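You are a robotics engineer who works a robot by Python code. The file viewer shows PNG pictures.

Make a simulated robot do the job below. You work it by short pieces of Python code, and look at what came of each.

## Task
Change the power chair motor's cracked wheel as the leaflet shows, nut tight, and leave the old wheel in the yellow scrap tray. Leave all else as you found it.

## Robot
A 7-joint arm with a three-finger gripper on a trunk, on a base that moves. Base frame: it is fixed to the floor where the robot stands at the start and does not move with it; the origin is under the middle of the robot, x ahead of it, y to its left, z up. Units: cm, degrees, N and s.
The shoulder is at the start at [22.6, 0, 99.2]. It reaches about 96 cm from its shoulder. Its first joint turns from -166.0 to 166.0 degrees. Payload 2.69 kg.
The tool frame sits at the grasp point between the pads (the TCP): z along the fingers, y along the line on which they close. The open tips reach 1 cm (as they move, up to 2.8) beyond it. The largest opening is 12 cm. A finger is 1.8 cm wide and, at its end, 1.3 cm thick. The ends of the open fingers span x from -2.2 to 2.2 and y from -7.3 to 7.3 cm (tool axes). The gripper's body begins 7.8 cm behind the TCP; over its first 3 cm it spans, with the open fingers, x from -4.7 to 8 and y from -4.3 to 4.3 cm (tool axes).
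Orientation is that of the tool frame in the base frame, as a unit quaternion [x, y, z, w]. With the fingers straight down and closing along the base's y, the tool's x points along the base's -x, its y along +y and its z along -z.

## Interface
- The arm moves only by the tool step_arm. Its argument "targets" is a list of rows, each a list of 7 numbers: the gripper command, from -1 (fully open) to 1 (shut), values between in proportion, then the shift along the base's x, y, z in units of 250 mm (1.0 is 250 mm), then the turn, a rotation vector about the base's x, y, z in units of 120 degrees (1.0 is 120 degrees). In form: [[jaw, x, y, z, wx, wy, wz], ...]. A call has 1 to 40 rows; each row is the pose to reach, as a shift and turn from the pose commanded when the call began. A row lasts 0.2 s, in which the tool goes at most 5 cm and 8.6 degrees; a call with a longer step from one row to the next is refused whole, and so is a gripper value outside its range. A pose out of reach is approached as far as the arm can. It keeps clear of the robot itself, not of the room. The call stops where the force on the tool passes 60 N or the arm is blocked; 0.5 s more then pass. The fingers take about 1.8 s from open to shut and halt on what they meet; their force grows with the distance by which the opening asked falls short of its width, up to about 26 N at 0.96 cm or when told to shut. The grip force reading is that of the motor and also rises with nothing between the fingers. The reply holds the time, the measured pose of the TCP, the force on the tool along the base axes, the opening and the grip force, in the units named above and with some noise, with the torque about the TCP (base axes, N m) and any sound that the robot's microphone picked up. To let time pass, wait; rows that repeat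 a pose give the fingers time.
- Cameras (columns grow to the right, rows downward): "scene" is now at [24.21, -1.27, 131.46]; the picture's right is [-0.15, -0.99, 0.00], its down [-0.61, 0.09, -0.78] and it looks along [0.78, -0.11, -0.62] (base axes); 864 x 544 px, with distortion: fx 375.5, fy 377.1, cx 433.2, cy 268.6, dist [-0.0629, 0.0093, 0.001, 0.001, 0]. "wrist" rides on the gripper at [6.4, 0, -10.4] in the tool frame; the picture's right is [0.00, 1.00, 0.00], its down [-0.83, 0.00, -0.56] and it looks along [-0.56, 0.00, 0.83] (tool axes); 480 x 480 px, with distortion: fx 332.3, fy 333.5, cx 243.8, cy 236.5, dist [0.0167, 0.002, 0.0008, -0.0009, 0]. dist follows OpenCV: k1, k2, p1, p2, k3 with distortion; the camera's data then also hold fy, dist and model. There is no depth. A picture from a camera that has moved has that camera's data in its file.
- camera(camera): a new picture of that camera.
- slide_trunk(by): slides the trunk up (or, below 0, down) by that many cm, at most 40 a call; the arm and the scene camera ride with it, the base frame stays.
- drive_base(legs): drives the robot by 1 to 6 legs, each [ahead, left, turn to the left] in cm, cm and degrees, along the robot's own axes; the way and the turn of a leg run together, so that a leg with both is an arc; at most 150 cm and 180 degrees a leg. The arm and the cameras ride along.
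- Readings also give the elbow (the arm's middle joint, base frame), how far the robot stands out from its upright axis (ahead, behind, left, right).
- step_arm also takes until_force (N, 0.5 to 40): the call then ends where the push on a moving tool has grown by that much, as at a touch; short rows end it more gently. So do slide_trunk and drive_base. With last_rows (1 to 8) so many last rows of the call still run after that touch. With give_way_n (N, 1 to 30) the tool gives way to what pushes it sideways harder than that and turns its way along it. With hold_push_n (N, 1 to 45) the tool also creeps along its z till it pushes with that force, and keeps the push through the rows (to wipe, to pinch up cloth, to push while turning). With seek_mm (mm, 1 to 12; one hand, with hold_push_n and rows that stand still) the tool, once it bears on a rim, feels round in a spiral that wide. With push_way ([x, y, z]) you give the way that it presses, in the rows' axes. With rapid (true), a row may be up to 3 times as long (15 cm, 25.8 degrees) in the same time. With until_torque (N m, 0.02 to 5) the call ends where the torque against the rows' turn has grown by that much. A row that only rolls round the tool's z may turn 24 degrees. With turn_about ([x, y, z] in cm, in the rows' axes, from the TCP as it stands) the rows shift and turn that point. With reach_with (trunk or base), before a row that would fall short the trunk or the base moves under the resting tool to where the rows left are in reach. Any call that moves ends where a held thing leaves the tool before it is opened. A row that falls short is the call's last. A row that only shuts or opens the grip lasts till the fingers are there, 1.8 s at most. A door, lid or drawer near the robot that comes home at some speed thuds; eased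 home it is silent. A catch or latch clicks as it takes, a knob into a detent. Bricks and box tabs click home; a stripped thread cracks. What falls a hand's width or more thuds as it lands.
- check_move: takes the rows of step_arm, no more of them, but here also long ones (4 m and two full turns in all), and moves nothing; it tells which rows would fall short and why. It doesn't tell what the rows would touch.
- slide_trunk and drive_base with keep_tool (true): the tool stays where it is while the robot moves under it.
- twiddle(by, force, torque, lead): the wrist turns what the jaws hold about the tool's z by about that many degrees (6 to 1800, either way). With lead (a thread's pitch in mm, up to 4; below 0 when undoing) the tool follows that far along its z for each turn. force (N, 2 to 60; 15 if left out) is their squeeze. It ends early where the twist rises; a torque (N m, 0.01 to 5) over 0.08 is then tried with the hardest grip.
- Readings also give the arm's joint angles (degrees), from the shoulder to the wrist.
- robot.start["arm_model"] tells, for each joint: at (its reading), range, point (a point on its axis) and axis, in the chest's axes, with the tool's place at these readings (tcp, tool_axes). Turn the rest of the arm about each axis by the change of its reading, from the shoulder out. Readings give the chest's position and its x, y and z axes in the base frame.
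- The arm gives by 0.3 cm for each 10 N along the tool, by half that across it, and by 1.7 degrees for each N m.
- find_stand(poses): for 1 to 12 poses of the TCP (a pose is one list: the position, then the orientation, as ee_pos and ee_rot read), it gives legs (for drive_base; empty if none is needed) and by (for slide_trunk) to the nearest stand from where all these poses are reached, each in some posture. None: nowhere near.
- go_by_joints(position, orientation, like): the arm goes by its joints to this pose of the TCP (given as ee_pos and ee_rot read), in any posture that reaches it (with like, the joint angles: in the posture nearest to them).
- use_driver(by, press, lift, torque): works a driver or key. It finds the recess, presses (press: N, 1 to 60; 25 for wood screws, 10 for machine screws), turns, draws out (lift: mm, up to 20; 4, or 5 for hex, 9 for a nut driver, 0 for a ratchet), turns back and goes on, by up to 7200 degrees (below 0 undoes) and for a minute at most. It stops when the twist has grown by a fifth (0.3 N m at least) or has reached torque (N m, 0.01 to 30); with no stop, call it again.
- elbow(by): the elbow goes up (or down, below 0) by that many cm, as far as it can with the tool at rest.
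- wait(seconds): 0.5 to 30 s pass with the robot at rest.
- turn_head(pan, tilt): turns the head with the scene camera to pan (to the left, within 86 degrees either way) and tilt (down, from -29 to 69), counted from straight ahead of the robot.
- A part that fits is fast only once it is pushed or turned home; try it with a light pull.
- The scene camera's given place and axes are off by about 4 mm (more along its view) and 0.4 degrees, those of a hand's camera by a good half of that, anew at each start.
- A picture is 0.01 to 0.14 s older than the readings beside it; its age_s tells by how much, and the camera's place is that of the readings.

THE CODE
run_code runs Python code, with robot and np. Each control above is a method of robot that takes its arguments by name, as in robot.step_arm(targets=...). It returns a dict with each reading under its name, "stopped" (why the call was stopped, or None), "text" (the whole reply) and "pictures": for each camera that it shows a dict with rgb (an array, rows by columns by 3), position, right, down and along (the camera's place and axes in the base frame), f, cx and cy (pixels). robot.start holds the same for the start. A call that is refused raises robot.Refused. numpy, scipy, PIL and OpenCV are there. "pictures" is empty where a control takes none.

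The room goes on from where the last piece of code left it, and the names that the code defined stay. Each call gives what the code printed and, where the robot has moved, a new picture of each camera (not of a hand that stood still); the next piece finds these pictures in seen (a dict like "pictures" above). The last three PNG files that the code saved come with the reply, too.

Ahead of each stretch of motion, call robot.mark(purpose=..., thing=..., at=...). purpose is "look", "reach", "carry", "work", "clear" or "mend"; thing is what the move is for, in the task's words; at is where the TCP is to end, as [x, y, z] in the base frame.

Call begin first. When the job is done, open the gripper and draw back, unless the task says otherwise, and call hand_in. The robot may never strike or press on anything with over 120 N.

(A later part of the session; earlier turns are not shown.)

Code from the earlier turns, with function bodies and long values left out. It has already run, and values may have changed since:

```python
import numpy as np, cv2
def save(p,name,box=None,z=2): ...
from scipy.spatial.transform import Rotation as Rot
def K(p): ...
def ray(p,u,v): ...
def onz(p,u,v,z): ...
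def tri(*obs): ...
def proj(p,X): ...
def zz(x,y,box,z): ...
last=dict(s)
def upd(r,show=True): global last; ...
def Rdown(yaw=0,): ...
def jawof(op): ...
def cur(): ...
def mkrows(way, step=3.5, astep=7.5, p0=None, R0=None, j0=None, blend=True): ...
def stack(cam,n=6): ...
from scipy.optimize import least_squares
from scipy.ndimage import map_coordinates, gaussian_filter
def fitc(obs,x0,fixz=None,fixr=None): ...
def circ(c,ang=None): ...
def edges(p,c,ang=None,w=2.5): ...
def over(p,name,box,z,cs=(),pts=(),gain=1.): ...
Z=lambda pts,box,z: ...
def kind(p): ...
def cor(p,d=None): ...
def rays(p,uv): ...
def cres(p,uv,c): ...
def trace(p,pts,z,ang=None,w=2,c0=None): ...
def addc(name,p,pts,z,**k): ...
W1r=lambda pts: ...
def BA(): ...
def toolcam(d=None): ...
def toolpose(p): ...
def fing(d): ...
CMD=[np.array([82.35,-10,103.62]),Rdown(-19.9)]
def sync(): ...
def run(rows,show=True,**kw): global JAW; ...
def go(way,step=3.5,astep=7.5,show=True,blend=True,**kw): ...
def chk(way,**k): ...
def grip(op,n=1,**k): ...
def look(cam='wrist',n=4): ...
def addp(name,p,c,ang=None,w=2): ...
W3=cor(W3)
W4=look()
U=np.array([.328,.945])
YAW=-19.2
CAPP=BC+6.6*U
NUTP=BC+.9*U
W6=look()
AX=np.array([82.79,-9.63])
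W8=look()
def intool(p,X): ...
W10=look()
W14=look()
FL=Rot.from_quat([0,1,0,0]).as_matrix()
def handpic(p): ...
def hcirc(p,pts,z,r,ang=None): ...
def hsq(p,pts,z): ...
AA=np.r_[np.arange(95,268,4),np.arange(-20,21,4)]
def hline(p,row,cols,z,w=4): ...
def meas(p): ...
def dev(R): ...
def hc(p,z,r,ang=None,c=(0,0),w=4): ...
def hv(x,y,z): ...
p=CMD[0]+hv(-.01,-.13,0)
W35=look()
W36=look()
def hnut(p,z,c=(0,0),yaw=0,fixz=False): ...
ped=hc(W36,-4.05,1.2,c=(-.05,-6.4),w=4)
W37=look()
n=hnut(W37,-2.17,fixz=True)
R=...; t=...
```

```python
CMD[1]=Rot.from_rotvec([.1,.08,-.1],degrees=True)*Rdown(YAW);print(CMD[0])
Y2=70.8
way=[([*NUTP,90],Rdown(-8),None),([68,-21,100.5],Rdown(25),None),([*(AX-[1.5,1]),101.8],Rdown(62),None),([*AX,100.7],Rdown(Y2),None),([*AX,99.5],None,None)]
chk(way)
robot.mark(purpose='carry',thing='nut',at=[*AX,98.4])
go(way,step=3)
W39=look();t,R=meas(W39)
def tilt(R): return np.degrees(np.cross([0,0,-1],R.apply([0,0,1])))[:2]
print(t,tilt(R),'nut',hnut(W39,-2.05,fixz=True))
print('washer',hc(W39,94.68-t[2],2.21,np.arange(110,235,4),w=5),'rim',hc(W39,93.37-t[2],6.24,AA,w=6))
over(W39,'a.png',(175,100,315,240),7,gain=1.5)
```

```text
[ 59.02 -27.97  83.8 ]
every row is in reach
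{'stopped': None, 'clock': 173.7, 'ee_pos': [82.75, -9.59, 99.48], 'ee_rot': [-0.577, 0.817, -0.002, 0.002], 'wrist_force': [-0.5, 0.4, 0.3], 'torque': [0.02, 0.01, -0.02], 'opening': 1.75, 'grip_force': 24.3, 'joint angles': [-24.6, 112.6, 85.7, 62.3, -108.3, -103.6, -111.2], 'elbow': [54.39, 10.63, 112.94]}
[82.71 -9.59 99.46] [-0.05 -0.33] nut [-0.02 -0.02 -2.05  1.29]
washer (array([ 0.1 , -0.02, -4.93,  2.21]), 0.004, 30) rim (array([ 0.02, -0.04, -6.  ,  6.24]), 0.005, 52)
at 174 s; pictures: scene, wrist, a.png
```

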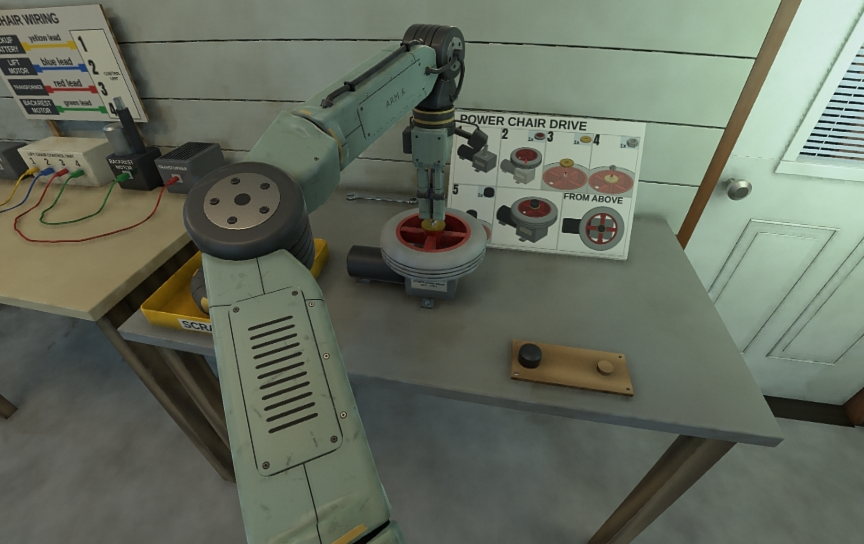

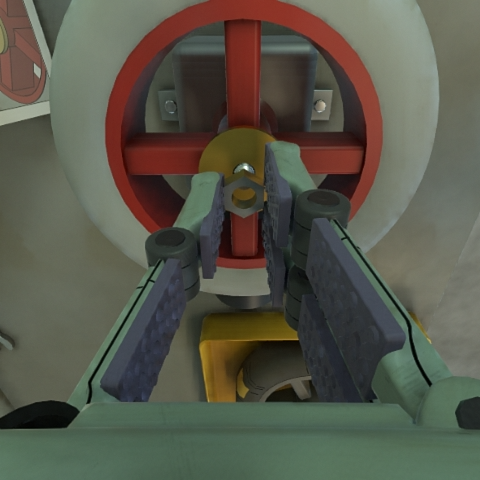

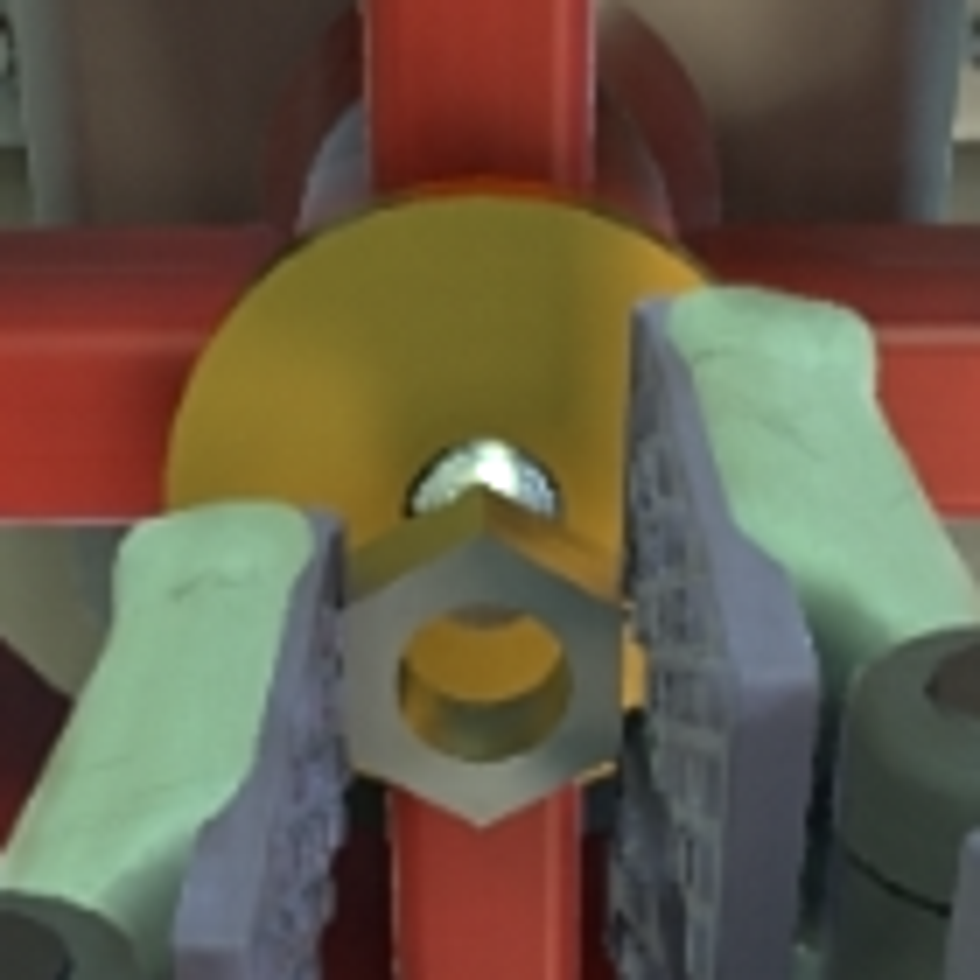

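```python
print(hc(W8,-4.2,6.24,AA,w=5))
p=CMD[0]+np.r_[.05*U,0]
go([(p+[0,0,-.4],Rot.from_rotvec([0,.12,0],degrees=True)*CMD[1],None),(p+[0,0,-1.7],None,None)],step=.15,until_force=4)
print(last['text'])
W40=look();t,R=meas(W40)
print(t,tilt(R),'nut',hnut(W40,-2.05,fixz=True),'rim',hc(W40,93.45-t[2],6.24,AA,w=6))
print('earlier: W10',hnut(W10,-2.2),hc(W10,-4.95,6.24,AA,w=6))
over(W40,'a.png',(175,120,315,260),7,gain=1.5)
```

```text
(array([-0.05, -0.03, -4.2 ,  6.24]), 0.007, 55)
{'stopped': "stopped in row 12: the force on the tool changed by as much as was asked; the commanded pose now lies on the row's line, as far along as the tool got", 'clock': 176.7, 'ee_pos': [82.74, -9.43, 98.26], 'ee_rot': [-0.58, 0.814, 0.0, 0.002], 'wrist_force': [0.5, -0.6, 0.4], 'torque': [-0.06, 0.01, 0.01], 'opening': 1.75, 'grip_force': 23.9, 'joint angles': [-25.0, 111.6, 85.7, 63.5, -107.7, -103.0, -112.3], 'elbow': [54.42, 10.72, 112.56]}
clock: 176.7
ee_pos: [82.74, -9.43, 98.26]
ee_rot: [-0.58, 0.814, 0.0, 0.002]
wrist_force: [0.5, -0.6, 0.4]
torque: [-0.06, 0.01, 0.01]
opening: 1.75
grip_force: 23.9
joint angles: [-25.0, 111.6, 85.7, 63.5, -107.7, -103.0, -112.3]
elbow: [54.42, 10.72, 112.56]
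joints allow a turn about the tool's z of: [280.0, -60.0]
trunk travel left (down, up): [-56.8, 4.5]
robot x, y, heading: [-0.06, -0.23, 0.1]
stands out: [87.8, 30.6, 30.6, 30.6]
chest position: [12.46, -0.01, 99.18]
chest axes: [[1.0, 0.0, 0.0], [0.0, 1.0, 0.0], [0.0, 0.0, 1.0]]
head pan, tilt: [-8.4, 38.4]
stopped in row 12: the force on the tool changed by as much as was asked; the commanded pose now lies on the row's line, as far along as the tool got
[82.72 -9.55 98.27] [ 0.12 -0.14] nut [-0.03 -0.01 -2.05  0.45] rim (array([ 0.03, -0.04, -4.89,  6.24]), 0.005, 52)
earlier: W10 [-0.01 -0.   -2.31 -0.21] (array([-0.05,  0.  , -5.12,  6.24]), 0.017, 55)
at 177 s; pictures: scene, wrist, a.png
```

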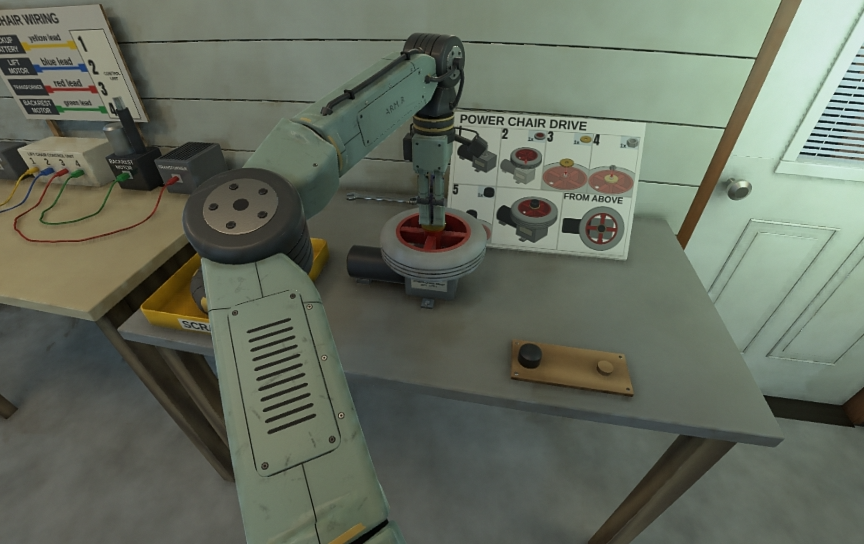

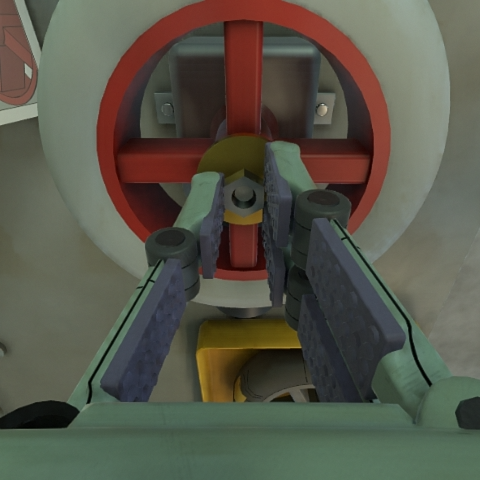

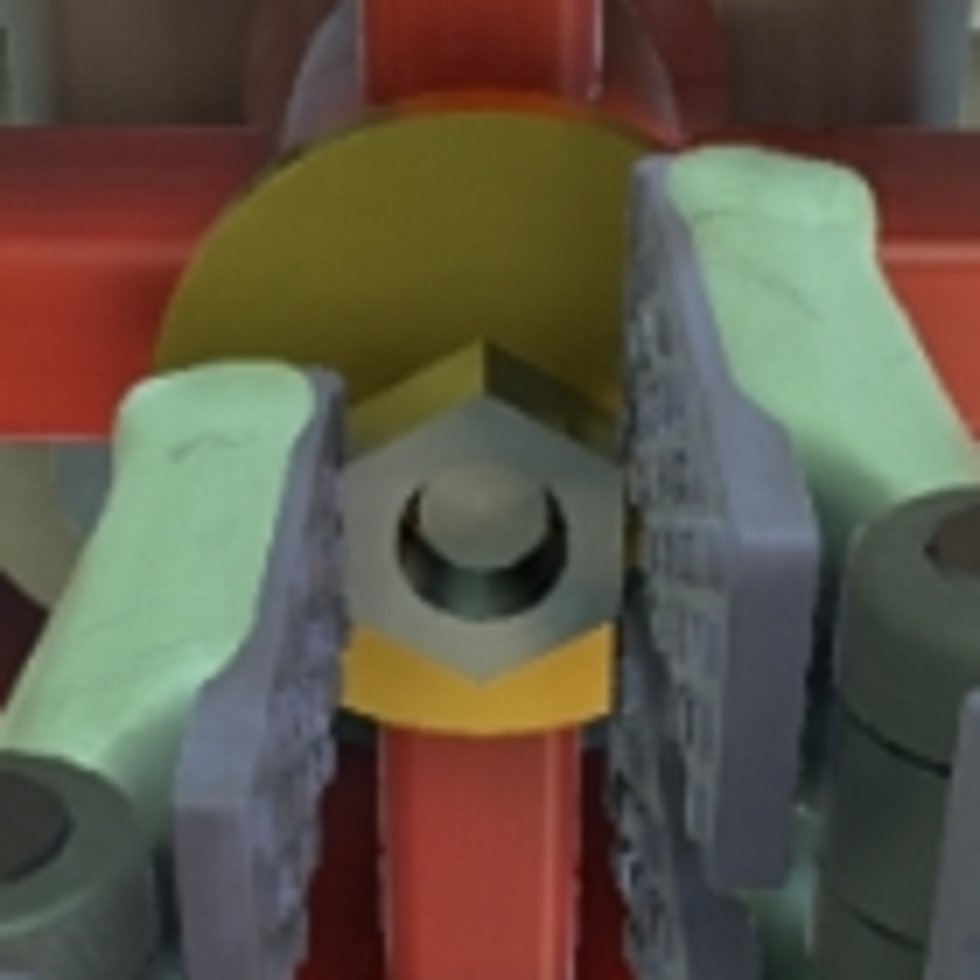

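```python
robot.mark(purpose='work',thing='nut',at=[*AX,97.6])
r=robot.twiddle(by=720,force=20,lead=1.5);upd(r,False);print(r['text'])
W41=look();t,R=meas(W41)
n=hnut(W41,-2.05);rr=hc(W41,93.4-t[2],6.24,AA,w=6);print(t,tilt(R),'nut',n,'rim',rr,'nut over rim',n[2]-rr[0][2])
over(W41,'a.png',(175,120,315,260),7,gain=1.5)
```

```text
clock: 200.8
ee_pos: [82.73, -9.7, 98.04]
ee_rot: [0.817, 0.576, 0.003, 0.001]
wrist_force: [0.4, 0.8, 0.1]
mean force: [0.0, -0.08, -0.02]
torque: [-0.01, 0.01, -0.02]
opening: 2.63
grip_force: 0.1
joint angles: [-22.0, 99.0, 66.0, 64.2, -87.5, -115.2, 66.2]
elbow: [56.61, 10.26, 106.12]
trunk travel left (down, up): [-56.8, 4.5]
robot x, y, heading: [-0.06, -0.23, 0.1]
stands out: [87.8, 30.6, 30.6, 30.6]
chest position: [12.53, -0.01, 99.13]
chest axes: [[1.0, 0.0, 0.0], [0.0, 1.0, 0.0], [0.0, 0.0, 1.0]]
head pan, tilt: [-8.4, 38.4]
fingers rolled: 720.0
strokes: 5
[82.68 -9.59 98.08] [ 0.08 -0.41] nut [-0.03 -0.01 -2.19  0.15] rim (array([ 0.01,  0.  , -4.69,  6.24]), 0.005, 53) nut over rim 2.4993799372131
at 201 s; pictures: scene, wrist, a.png
```

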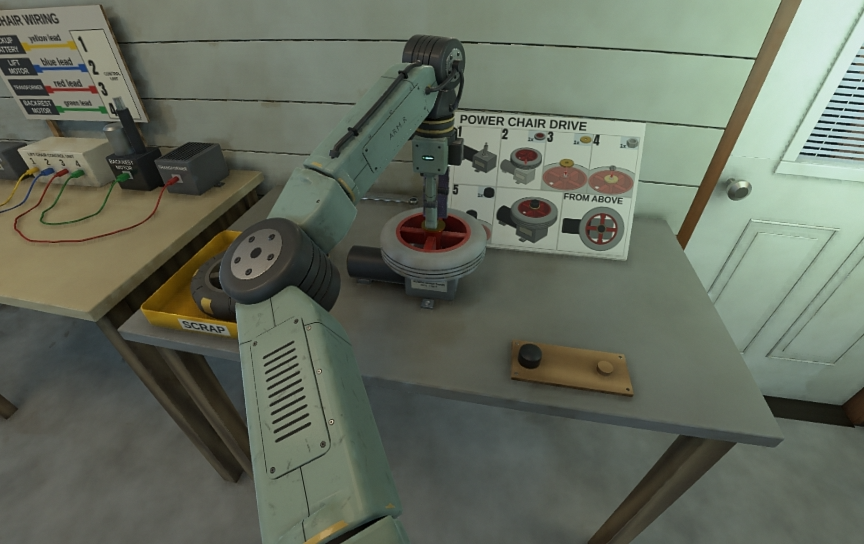

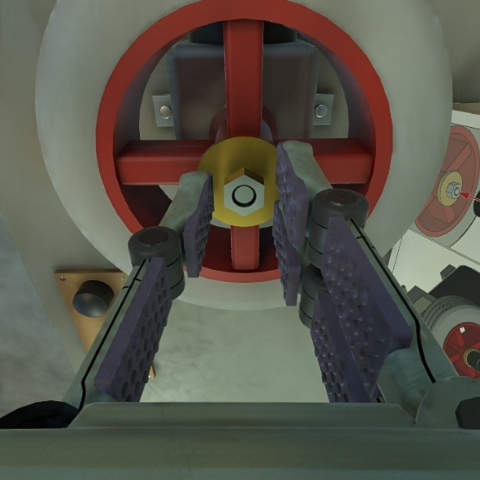

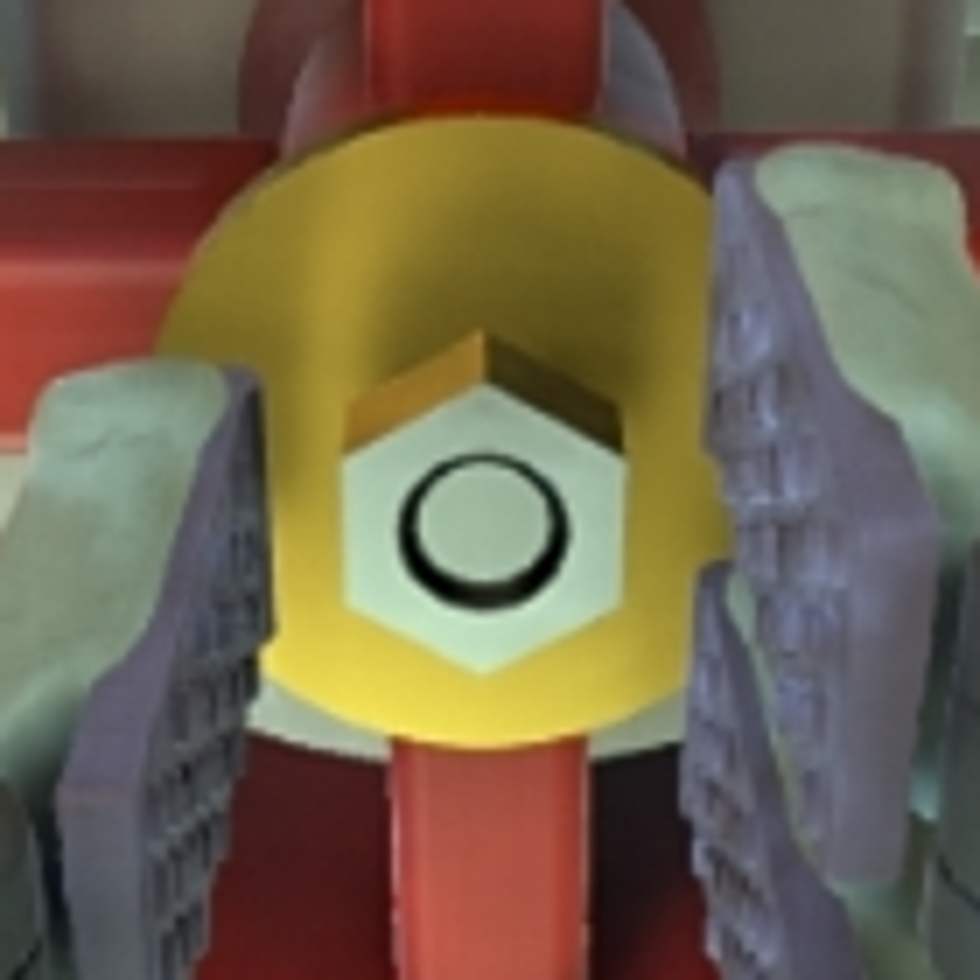

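```python
r=robot.twiddle(by=1200,force=22,torque=1.0,lead=1.5);upd(r,False);print(r['text'])
W42=look();t,R=meas(W42)
n=hnut(W42,-2.15);rr=hc(W42,93.4-t[2],6.24,AA,w=6);print(t,tilt(R),'nut',n,'rim',rr,'nut over rim',n[2]-rr[0][2])
over(W42,'a.png',(175,120,315,260),7,gain=1.5)
```

```text
clock: 235.9
ee_pos: [82.68, -9.54, 97.68]
ee_rot: [0.976, 0.217, 0.011, 0.002]
wrist_force: [0.1, -0.2, -0.3]
mean force: [-0.2, 0.0, 0.08]
torque: [0.05, -0.01, 0.01]
opening: 2.69
grip_force: 0.1
joint angles: [-22.2, 96.8, 63.3, 66.2, -84.3, -116.3, 110.8]
elbow: [56.72, 10.39, 105.21]
trunk travel left (down, up): [-56.9, 4.4]
robot x, y, heading: [-0.06, -0.23, 0.1]
stands out: [90.7, 30.6, 30.6, 30.6]
chest position: [12.53, -0.01, 99.13]
chest axes: [[1.0, 0.0, 0.0], [0.0, 1.0, 0.0], [0.0, 0.0, 1.0]]
head pan, tilt: [-8.4, 38.4]
fingers rolled: 725.0
strokes: 6
stopped: it turns too hard, or the strokes slip, at about 0.37 N m
[82.65 -9.46 97.73] [ 0.09 -1.3 ] nut [-0.08  0.1  -2.03 22.69] rim (array([ 0.04,  0.08, -4.25,  6.24]), 0.014, 49) nut over rim 2.21825038791521
at 236 s; pictures: scene, wrist, a.png
```

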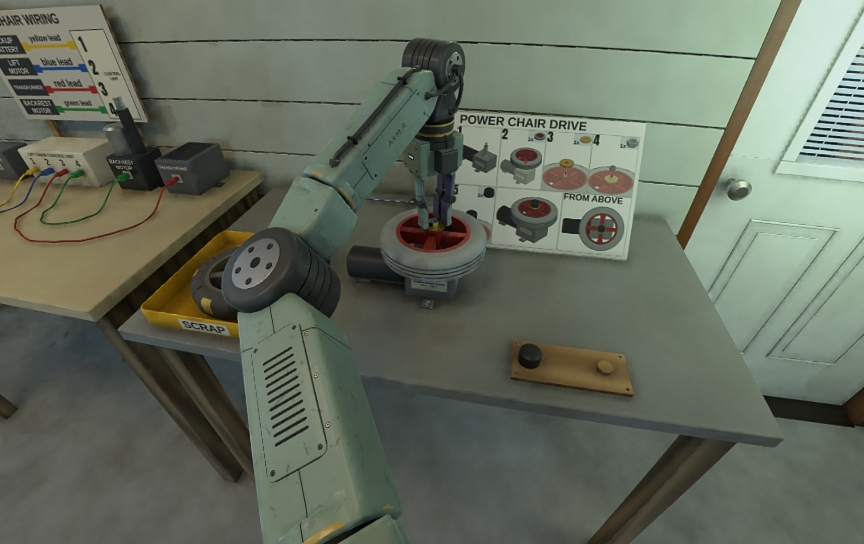

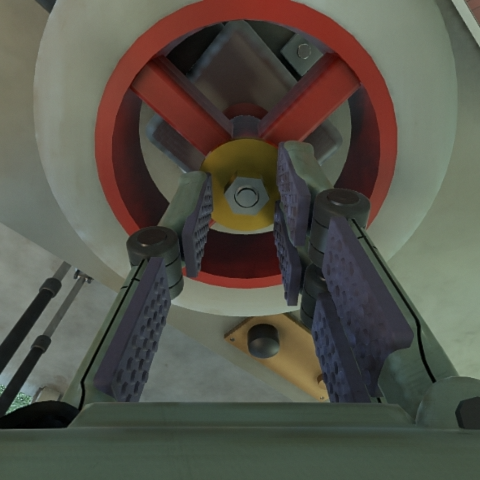

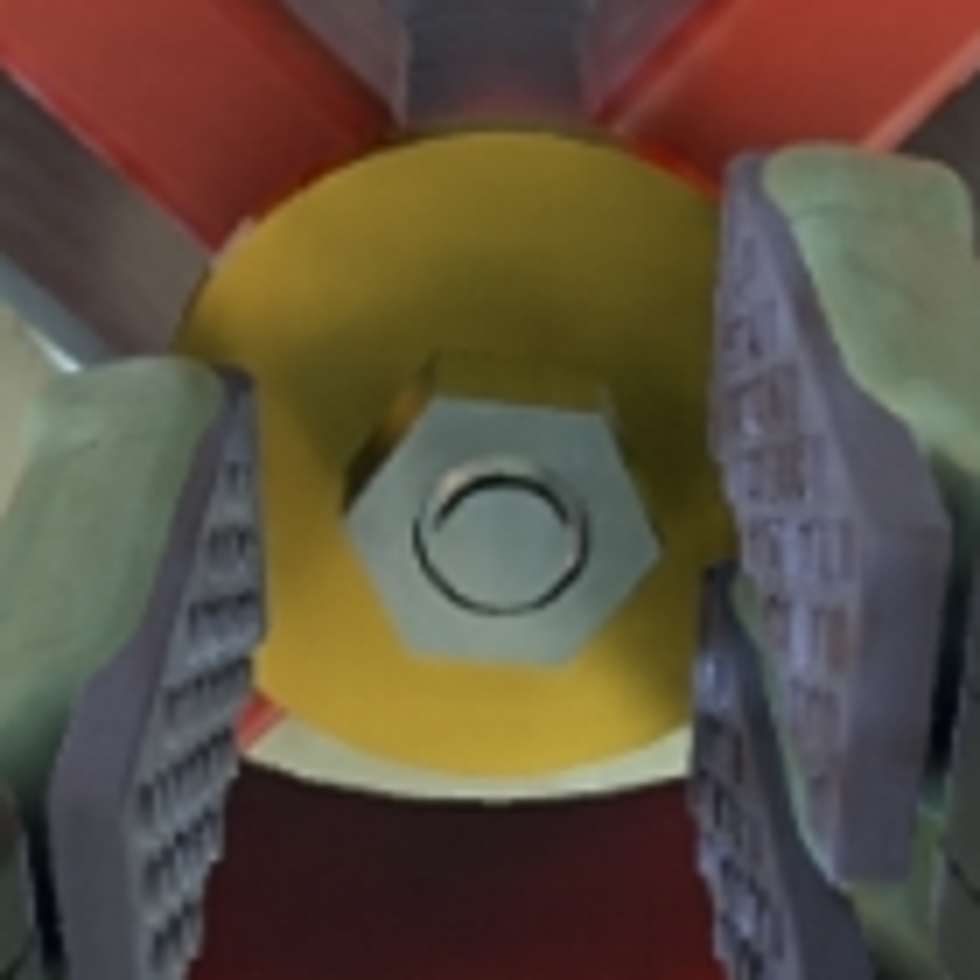

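```python
def yawof(R):
    x=R.apply([-1,0,0]);return np.degrees(np.arctan2(x[1],x[0]))
NY=yawof(R)+n[3];print('nut yaw',NY,NY%60-60)
CMD[0]=t;CMD[1]=R;JAW=jawof(2.69)
nutw=t+(R*Rot.from_matrix(FL).inv()).apply(n[:3]+[.04,0,0]);print(nutw)
way=[([*nutw[:2],97.72],Rdown(NY+120),jawof(3.1))]
chk(way)
go(way,astep=8,until_force=6)
W43=look();t,R=meas(W43)
n=hnut(W43,-2.1);rr=hc(W43,93.4-t[2],6.24,AA,w=6);print(t,tilt(R),'nut',n,yawof(R)+n[3],'rim',rr)
over(W43,'a.png',(175,120,315,260),7,gain=1.5)
```

```text
nut yaw -132.17143941202346 -12.17143941202346
[82.78 -9.53 95.7 ]
every row is in reach
{'stopped': None, 'clock': 240.4, 'ee_pos': [82.71, -9.51, 97.76], 'ee_rot': [0.107, 0.994, 0.0, 0.001], 'wrist_force': [-0.8, 0.4, 0.2], 'torque': [0.01, 0.02, 0.0], 'opening': 3.05, 'grip_force': 0.0, 'joint angles': [-25.4, 110.2, 84.4, 64.4, -106.1, -103.2, -29.7], 'elbow': [54.57, 11.33, 111.88]}
[82.7  -9.54 97.77] [-0.05 -0.12] nut [-0.01 -0.08 -2.12  1.55] -10.661382674682555 rim (array([ 0.06, -0.07, -4.35,  6.24]), 0.008, 55)
at 240 s; pictures: scene, wrist, a.png
```

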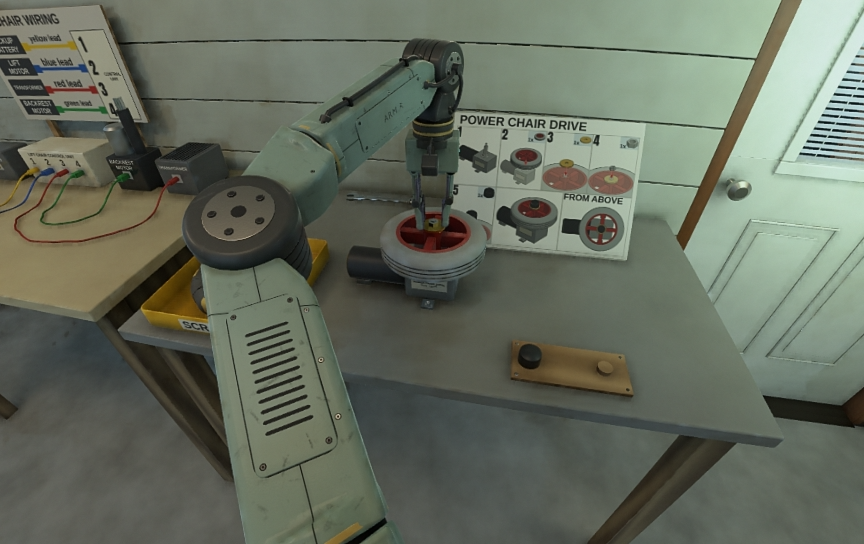

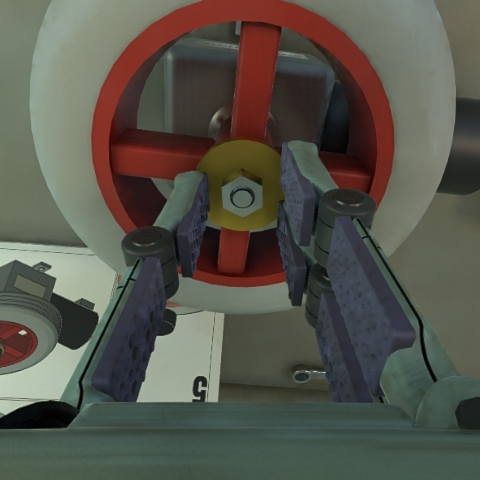

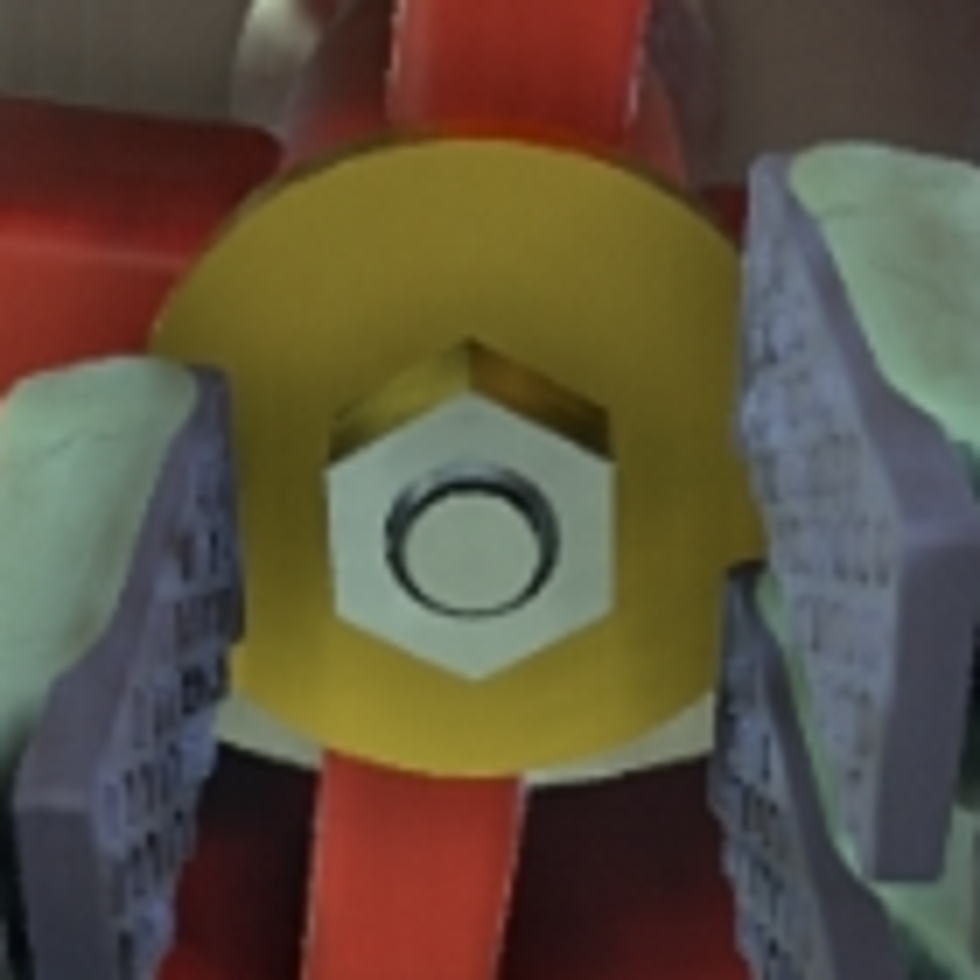

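```python
d=hv(0,-.06,-.1)/25
run([[jawof(2.4),*d,0,0,0],[1,*d,0,0,0],[1,*d,0,0,0]])
r=run([[1,0,0,0,0,0,-a/120] for a in (2,4,6,8,10,12,12,12)],until_torque=.7);print(r['text'])
W44=look();t,R=meas(W44)
over(W44,'a.png',(175,120,315,260),7,gain=1.5)
for y0 in(0,8):
    n=hnut(W44,-2.03,yaw=y0,fixz=True);print(t,tilt(R),'nut',n,yawof(R)+n[3])
```

```text
{'stopped': None, 'clock': 241.6, 'ee_pos': [82.81, -9.52, 97.59], 'ee_rot': [0.105, 0.994, 0.0, 0.001], 'wrist_force': [-0.2, 1.4, 0.1], 'torque': [-0.02, -0.03, 0.05], 'opening': 1.73, 'grip_force': 25.8, 'joint angles': [-25.3, 110.1, 84.5, 64.6, -106.1, -103.1, -30.0], 'elbow': [54.9, 11.17, 112.03]}
{'stopped': None, 'clock': 243.7, 'ee_pos': [82.68, -9.72, 97.71], 'ee_rot': [0.208, 0.978, -0.001, 0.001], 'wrist_force': [2.7, 0.0, 0.4], 'torque': [-0.04, -0.11, 0.08], 'opening': 1.73, 'grip_force': 25.9, 'joint angles': [-25.3, 110.0, 84.2, 64.5, -106.0, -103.2, -18.1], 'elbow': [54.46, 11.29, 111.6]}
clock: 243.7
ee_pos: [82.68, -9.72, 97.71]
ee_rot: [0.208, 0.978, -0.001, 0.001]
wrist_force: [2.7, 0.0, 0.4]
mean force: [2.92, -1.05, 0.2]
torque: [-0.04, -0.11, 0.08]
opening: 1.73
grip_force: 25.9
joint angles: [-25.3, 110.0, 84.2, 64.5, -106.0, -103.2, -18.1]
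elbow: [54.46, 11.29, 111.6]
joints allow a turn about the tool's z of: [190.0, -160.0]
trunk travel left (down, up): [-56.9, 4.4]
robot x, y, heading: [-0.06, -0.23, 0.1]
stands out: [87.8, 30.6, 30.6, 30.6]
chest position: [12.72, -0.08, 99.19]
chest axes: [[1.0, 0.0, -0.0002], [0.0, 1.0, 0.0], [0.0002, 0.0, 1.0]]
head pan, tilt: [-8.4, 38.4]
[82.78 -9.72 97.7 ] [-0.15 -0.18] nut [-0.05  0.07 -2.03 11.89] -12.061965701941595
[82.78 -9.72 97.7 ] [-0.15 -0.18] nut [-0.05  0.07 -2.03 11.71] -12.237602009155408
at 244 s; pictures: scene, wrist, a.png
```

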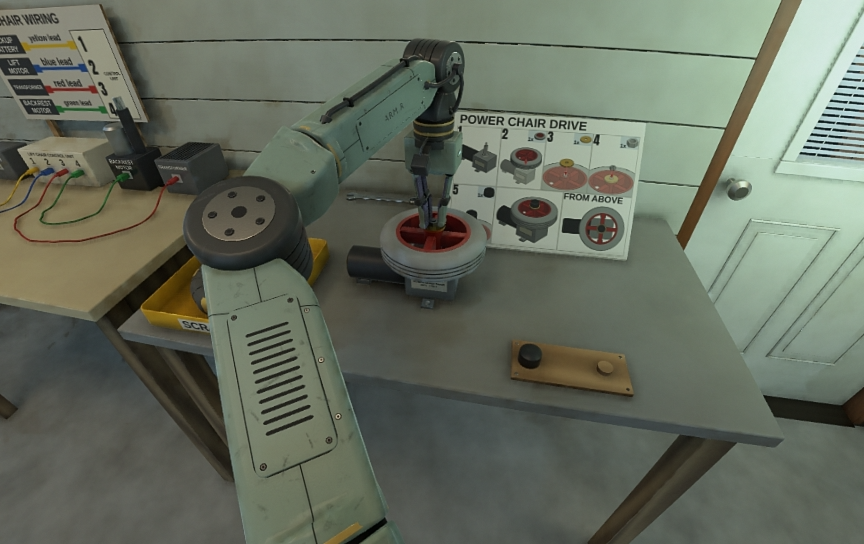

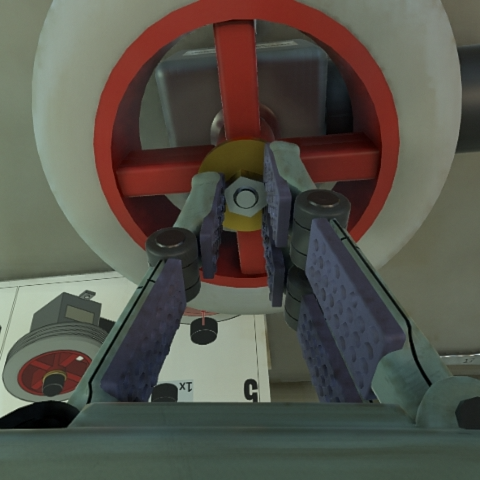

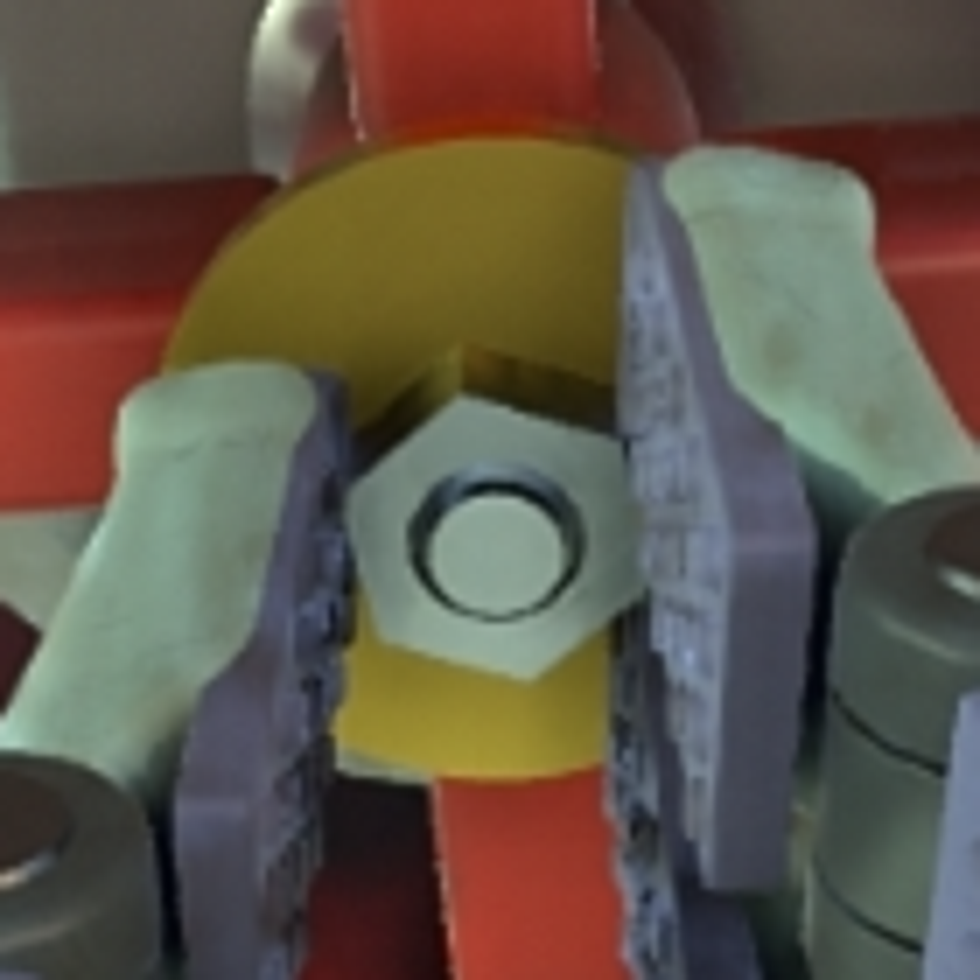

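```python
r=run([[1,0,0,0,0,0,-a/120] for a in list(np.arange(3,25,3))+[24]],until_torque=.6)
W45=look();t,R=meas(W45)
over(W45,'a.png',(175,120,315,260),7,gain=1.5)
for y0 in(20,28,36):
    n=hnut(W45,-2.03,yaw=y0,fixz=True);print(t,tilt(R),'nut',n,yawof(R)+n[3])
```

```text
{'stopped': None, 'clock': 245.8, 'ee_pos': [82.75, -9.6, 97.54], 'ee_rot': [0.408, 0.913, 0.0, -0.001], 'wrist_force': [-2.5, 0.2, -0.4], 'torque': [-0.01, 0.13, 0.11], 'opening': 1.73, 'grip_force': 26.0, 'joint angles': [-24.9, 109.0, 82.8, 64.3, -104.5, -104.5, 5.7], 'elbow': [54.76, 11.09, 111.35]}
[82.68 -9.64 97.6 ] [0.02 0.06] nut [-0.01  0.1  -2.03 36.29] -11.790858473819831
[82.68 -9.64 97.6 ] [0.02 0.06] nut [-0.01  0.1  -2.03 36.22] -11.861814421920698
[82.68 -9.64 97.6 ] [0.02 0.06] nut [-0.01  0.1  -2.03 36.25] -11.830521042232775
at 246 s; pictures: scene, wrist, a.png
```

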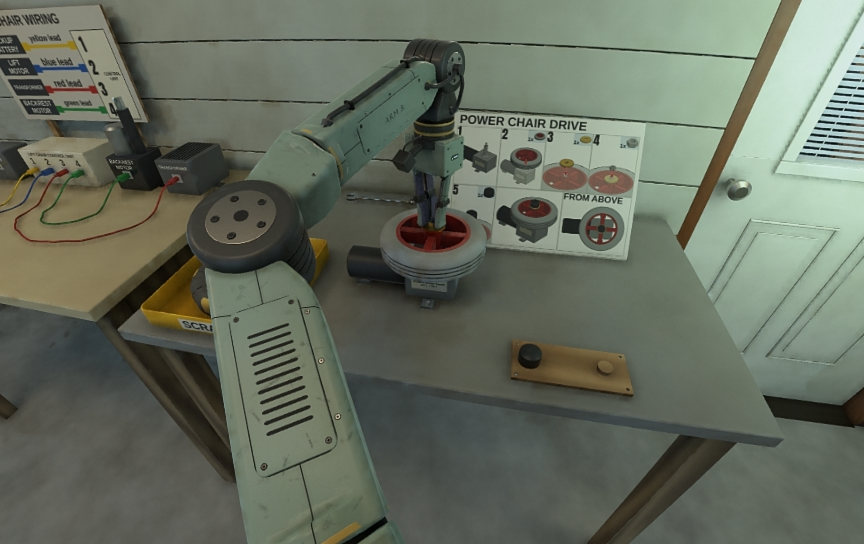

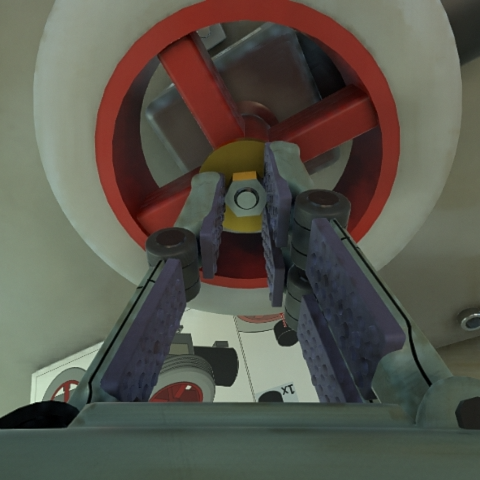

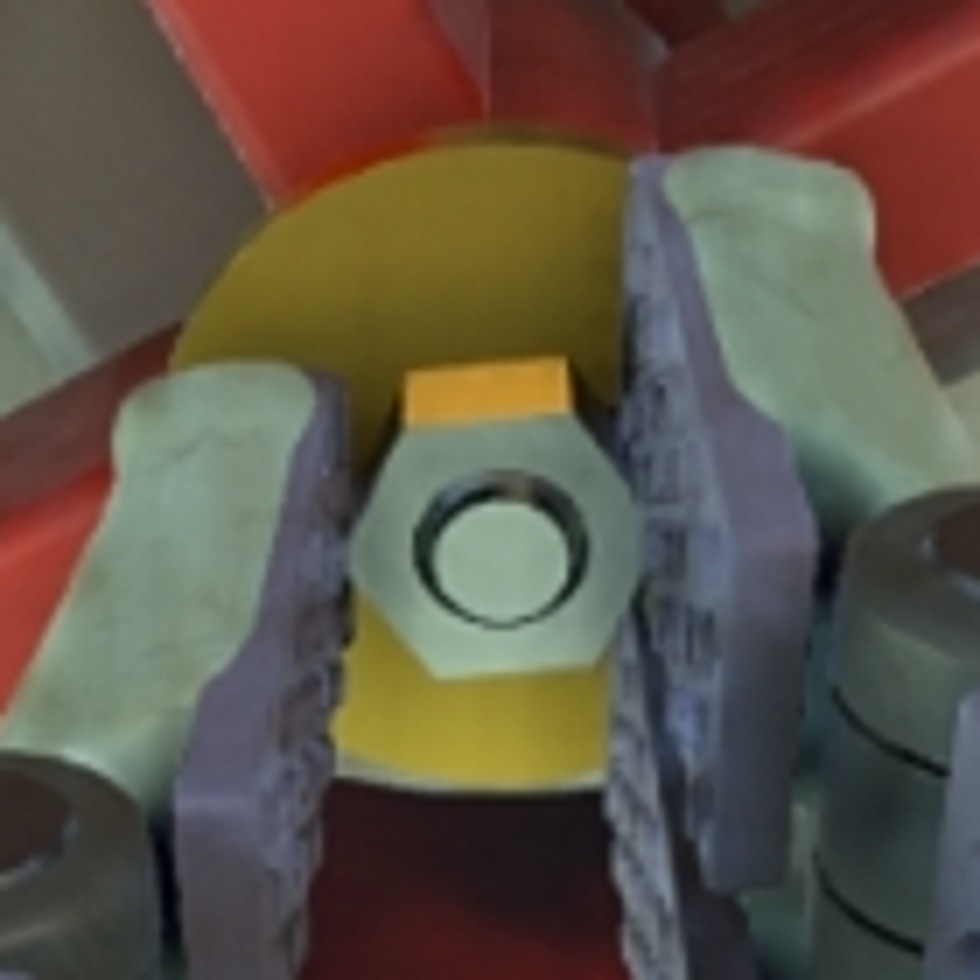

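```python
CMD[0]=np.array([82.74,-9.63,97.62]);CMD[1]=Rdown(yawof(R))
robot.mark(purpose='clear',thing='nut',at=[*AX,101])
grip(3.0,show=False)
robot.mark(purpose='reach',thing='cap over the nut',at=[*CAPP,83.9])
go([([*AX,101],Rdown(-45),None),([71,-16.8,101],Rdown(-30),jawof(4.5)),([*(CAPP+[1,.5]),92],Rdown(YAW),jawof(5.3)),([*CAPP,87.3],None,None)],step=3.2)
W46=look();t,R=meas(W46);print(t,dev(R))
print('ref',hc(W4,-.9,1.79),hc(W6,-.9,1.79))
h=hc(W46,82.95-t[2],1.79,w=5);print(h)
over(handpic(W46),'a.png',(175,100,315,240),6,cs=[h[0]],gain=1.8)
S46=look('scene');over(S46,'b.png',(365,170,505,320),7,gain=1.6)
```

```text
{'stopped': None, 'clock': 249.5, 'ee_pos': [60.69, -22.58, 87.24], 'ee_rot': [0.169, 0.986, 0.001, 0.001], 'wrist_force': [0.0, 0.0, 0.0], 'torque': [0.03, 0.02, 0.03], 'opening': 5.16, 'grip_force': 0.1, 'joint angles': [-28.0, 106.7, 83.4, 112.7, -107.8, -89.5, -66.1], 'elbow': [54.58, 13.01, 110.11]}
[ 60.67 -22.59  87.21] [ 0.09 -0.13 -0.27]
ref (array([-0.16,  0.04, -0.91,  1.79]), 0.005, 69) (array([-0.14,  0.03, -0.93,  1.79]), 0.005, 68)
(array([-0.  ,  0.13, -4.32,  1.79]), 0.005, 72)
at 250 s; pictures: scene, wrist, a.png, b.png
```

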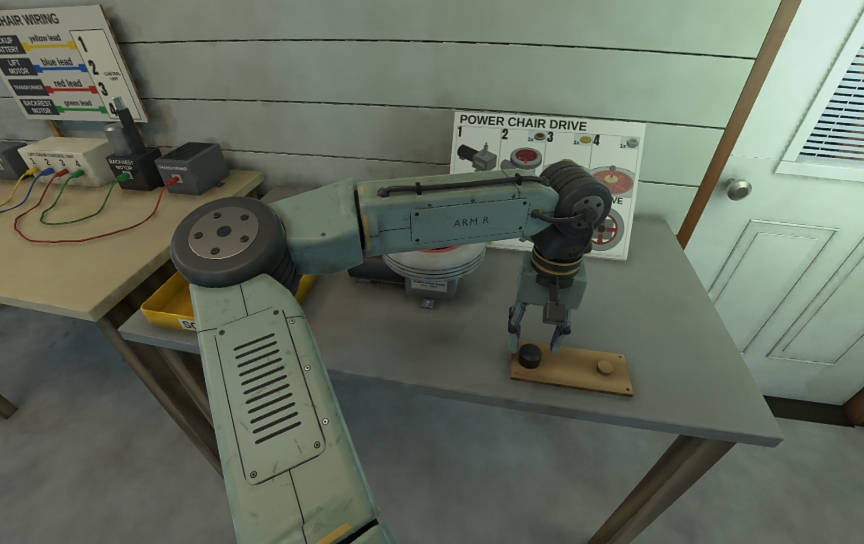

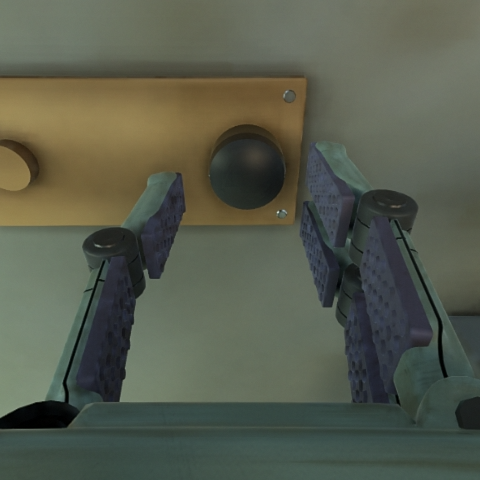

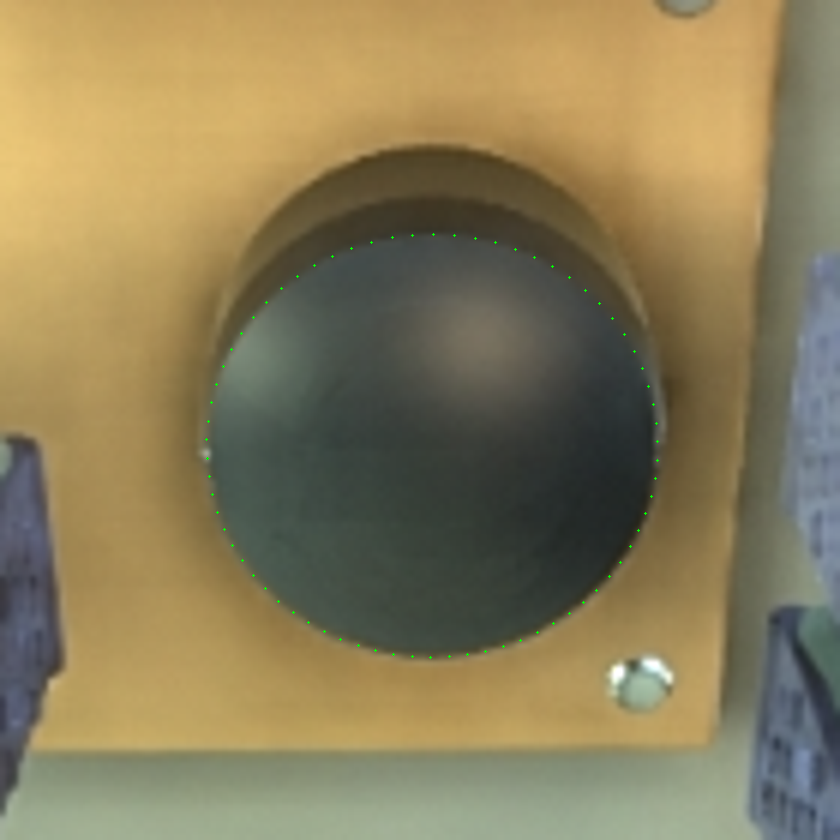

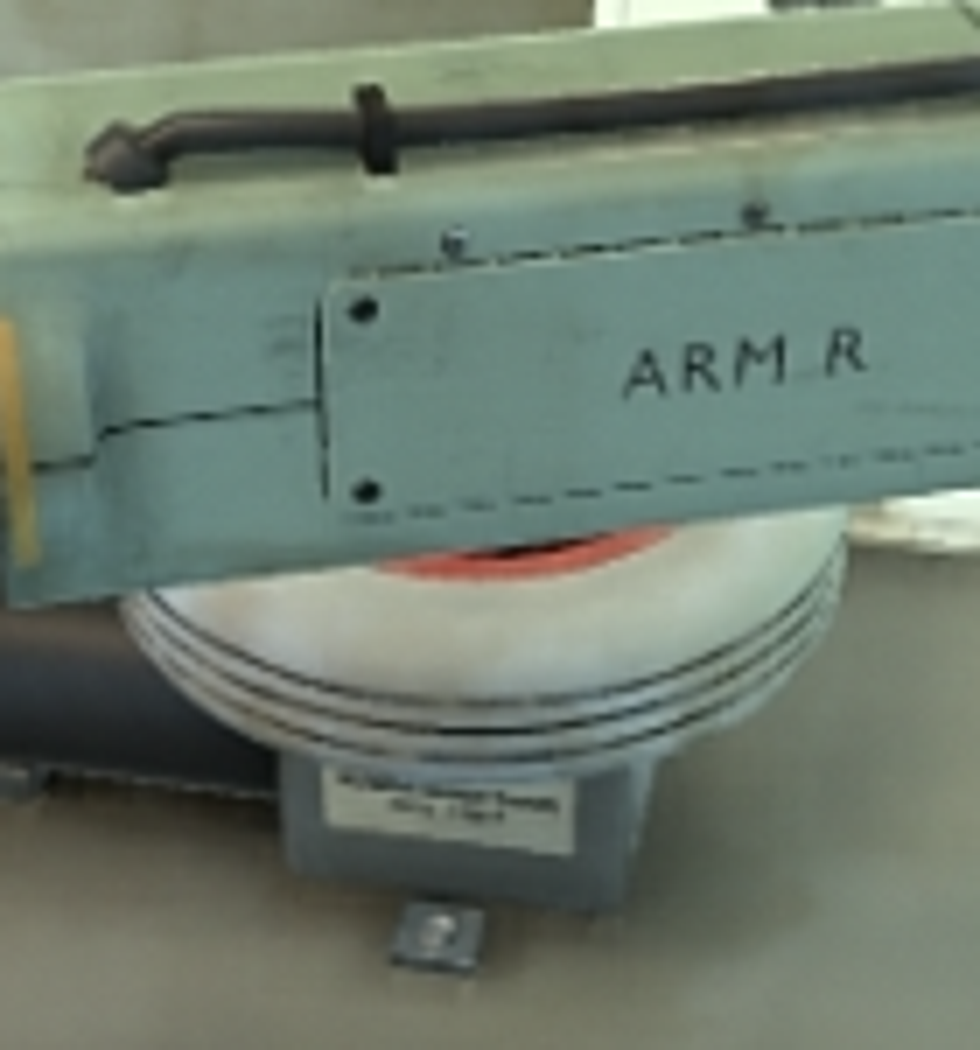

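```python
CMD[0]=t.copy()
go([(t+hv(.07,.09,-3.33),None,None)],step=1.2,until_force=4)
W47=look();t,R=meas(W47);h=hc(W47,-.98,1.79);print(t,dev(R),h)
if np.hypot(*h[0][:2])<.2:
    grip(2.4,2);W48=look();print(hc(W48,-.98,1.79))
    robot.mark(purpose='carry',thing='cap over the nut',at=[*AX,97.8])
    go([([*CAPP,91],None,None),([69,-18,101.5],Rdown(-16),None),([*(AX-[2,1]),102],Rdown(-12),None),([*AX,101],None,None),([*AX,99.7],None,None)],step=3)
    W49=look();t,R=meas(W49)
    print(t,tilt(R),'cap',hc(W49,-.98,1.79),'rim',hc(W49,93.4-t[2],6.24,AA,w=6))
    print('at first: cap',hc(W4,-.9,1.79),'rim',hc(W4,-4.35,6.24,AA,w=5),'| cap',hc(W3,-.7,1.79),'rim',hc(W3,-4.15,6.24,AA,w=5))
    over(W49,'a.png',(175,100,315,260),6,gain=1.8)
```

```text
{'stopped': None, 'clock': 251.3, 'ee_pos': [60.96, -22.57, 83.91], 'ee_rot': [0.169, 0.986, 0.0, 0.001], 'wrist_force': [0.0, 0.4, 0.0], 'torque': [0.01, 0.0, 0.0], 'opening': 5.16, 'grip_force': 0.0, 'joint angles': [-27.7, 104.1, 86.5, 113.8, -104.2, -87.5, -66.7], 'elbow': [55.16, 13.04, 108.03]}
[ 60.95 -22.58  83.91] [ 0.04 -0.07 -0.23] (array([-0.13,  0.05, -1.08,  1.79]), 0.004, 72)
{'stopped': None, 'clock': 252.2, 'ee_pos': [60.96, -22.57, 83.91], 'ee_rot': [0.169, 0.986, 0.0, 0.001], 'wrist_force': [-0.6, -0.4, 0.1], 'torque': [-0.04, 0.03, 0.0], 'opening': 3.7, 'grip_force': 25.6, 'joint angles': [-27.7, 104.1, 86.5, 113.8, -104.2, -87.5, -66.7], 'elbow': [55.16, 13.04, 108.03]}
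(array([-0.13,  0.03, -1.06,  1.79]), 0.005, 66)
{'stopped': None, 'clock': 255.7, 'ee_pos': [82.96, -9.67, 99.78], 'ee_rot': [0.107, 0.994, 0.001, 0.0], 'wrist_force': [-0.7, 0.1, 0.2], 'torque': [-0.05, 0.01, 0.03], 'opening': 3.7, 'grip_force': 26.3, 'joint angles': [-23.2, 110.9, 82.8, 60.2, -105.1, -106.2, -28.3], 'elbow': [54.99, 10.08, 112.79]}
[82.96 -9.69 99.78] [ 0.07 -0.04] cap (array([-0.15,  0.03, -1.02,  1.79]), 0.005, 69) rim (array([-0.09,  0.03, -5.72,  6.24]), 0.015, 25)
at first: cap (array([-0.16,  0.04, -0.91,  1.79]), 0.005, 69) rim (array([-0.11,  0.03, -4.4 ,  6.24]), 0.006, 55) | cap (array([-0.12, -0.1 , -0.71,  1.79]), 0.005, 67) rim (array([-0.09, -0.11, -4.19,  6.24]), 0.006, 55)
at 256 s; pictures: scene, wrist, a.png
```

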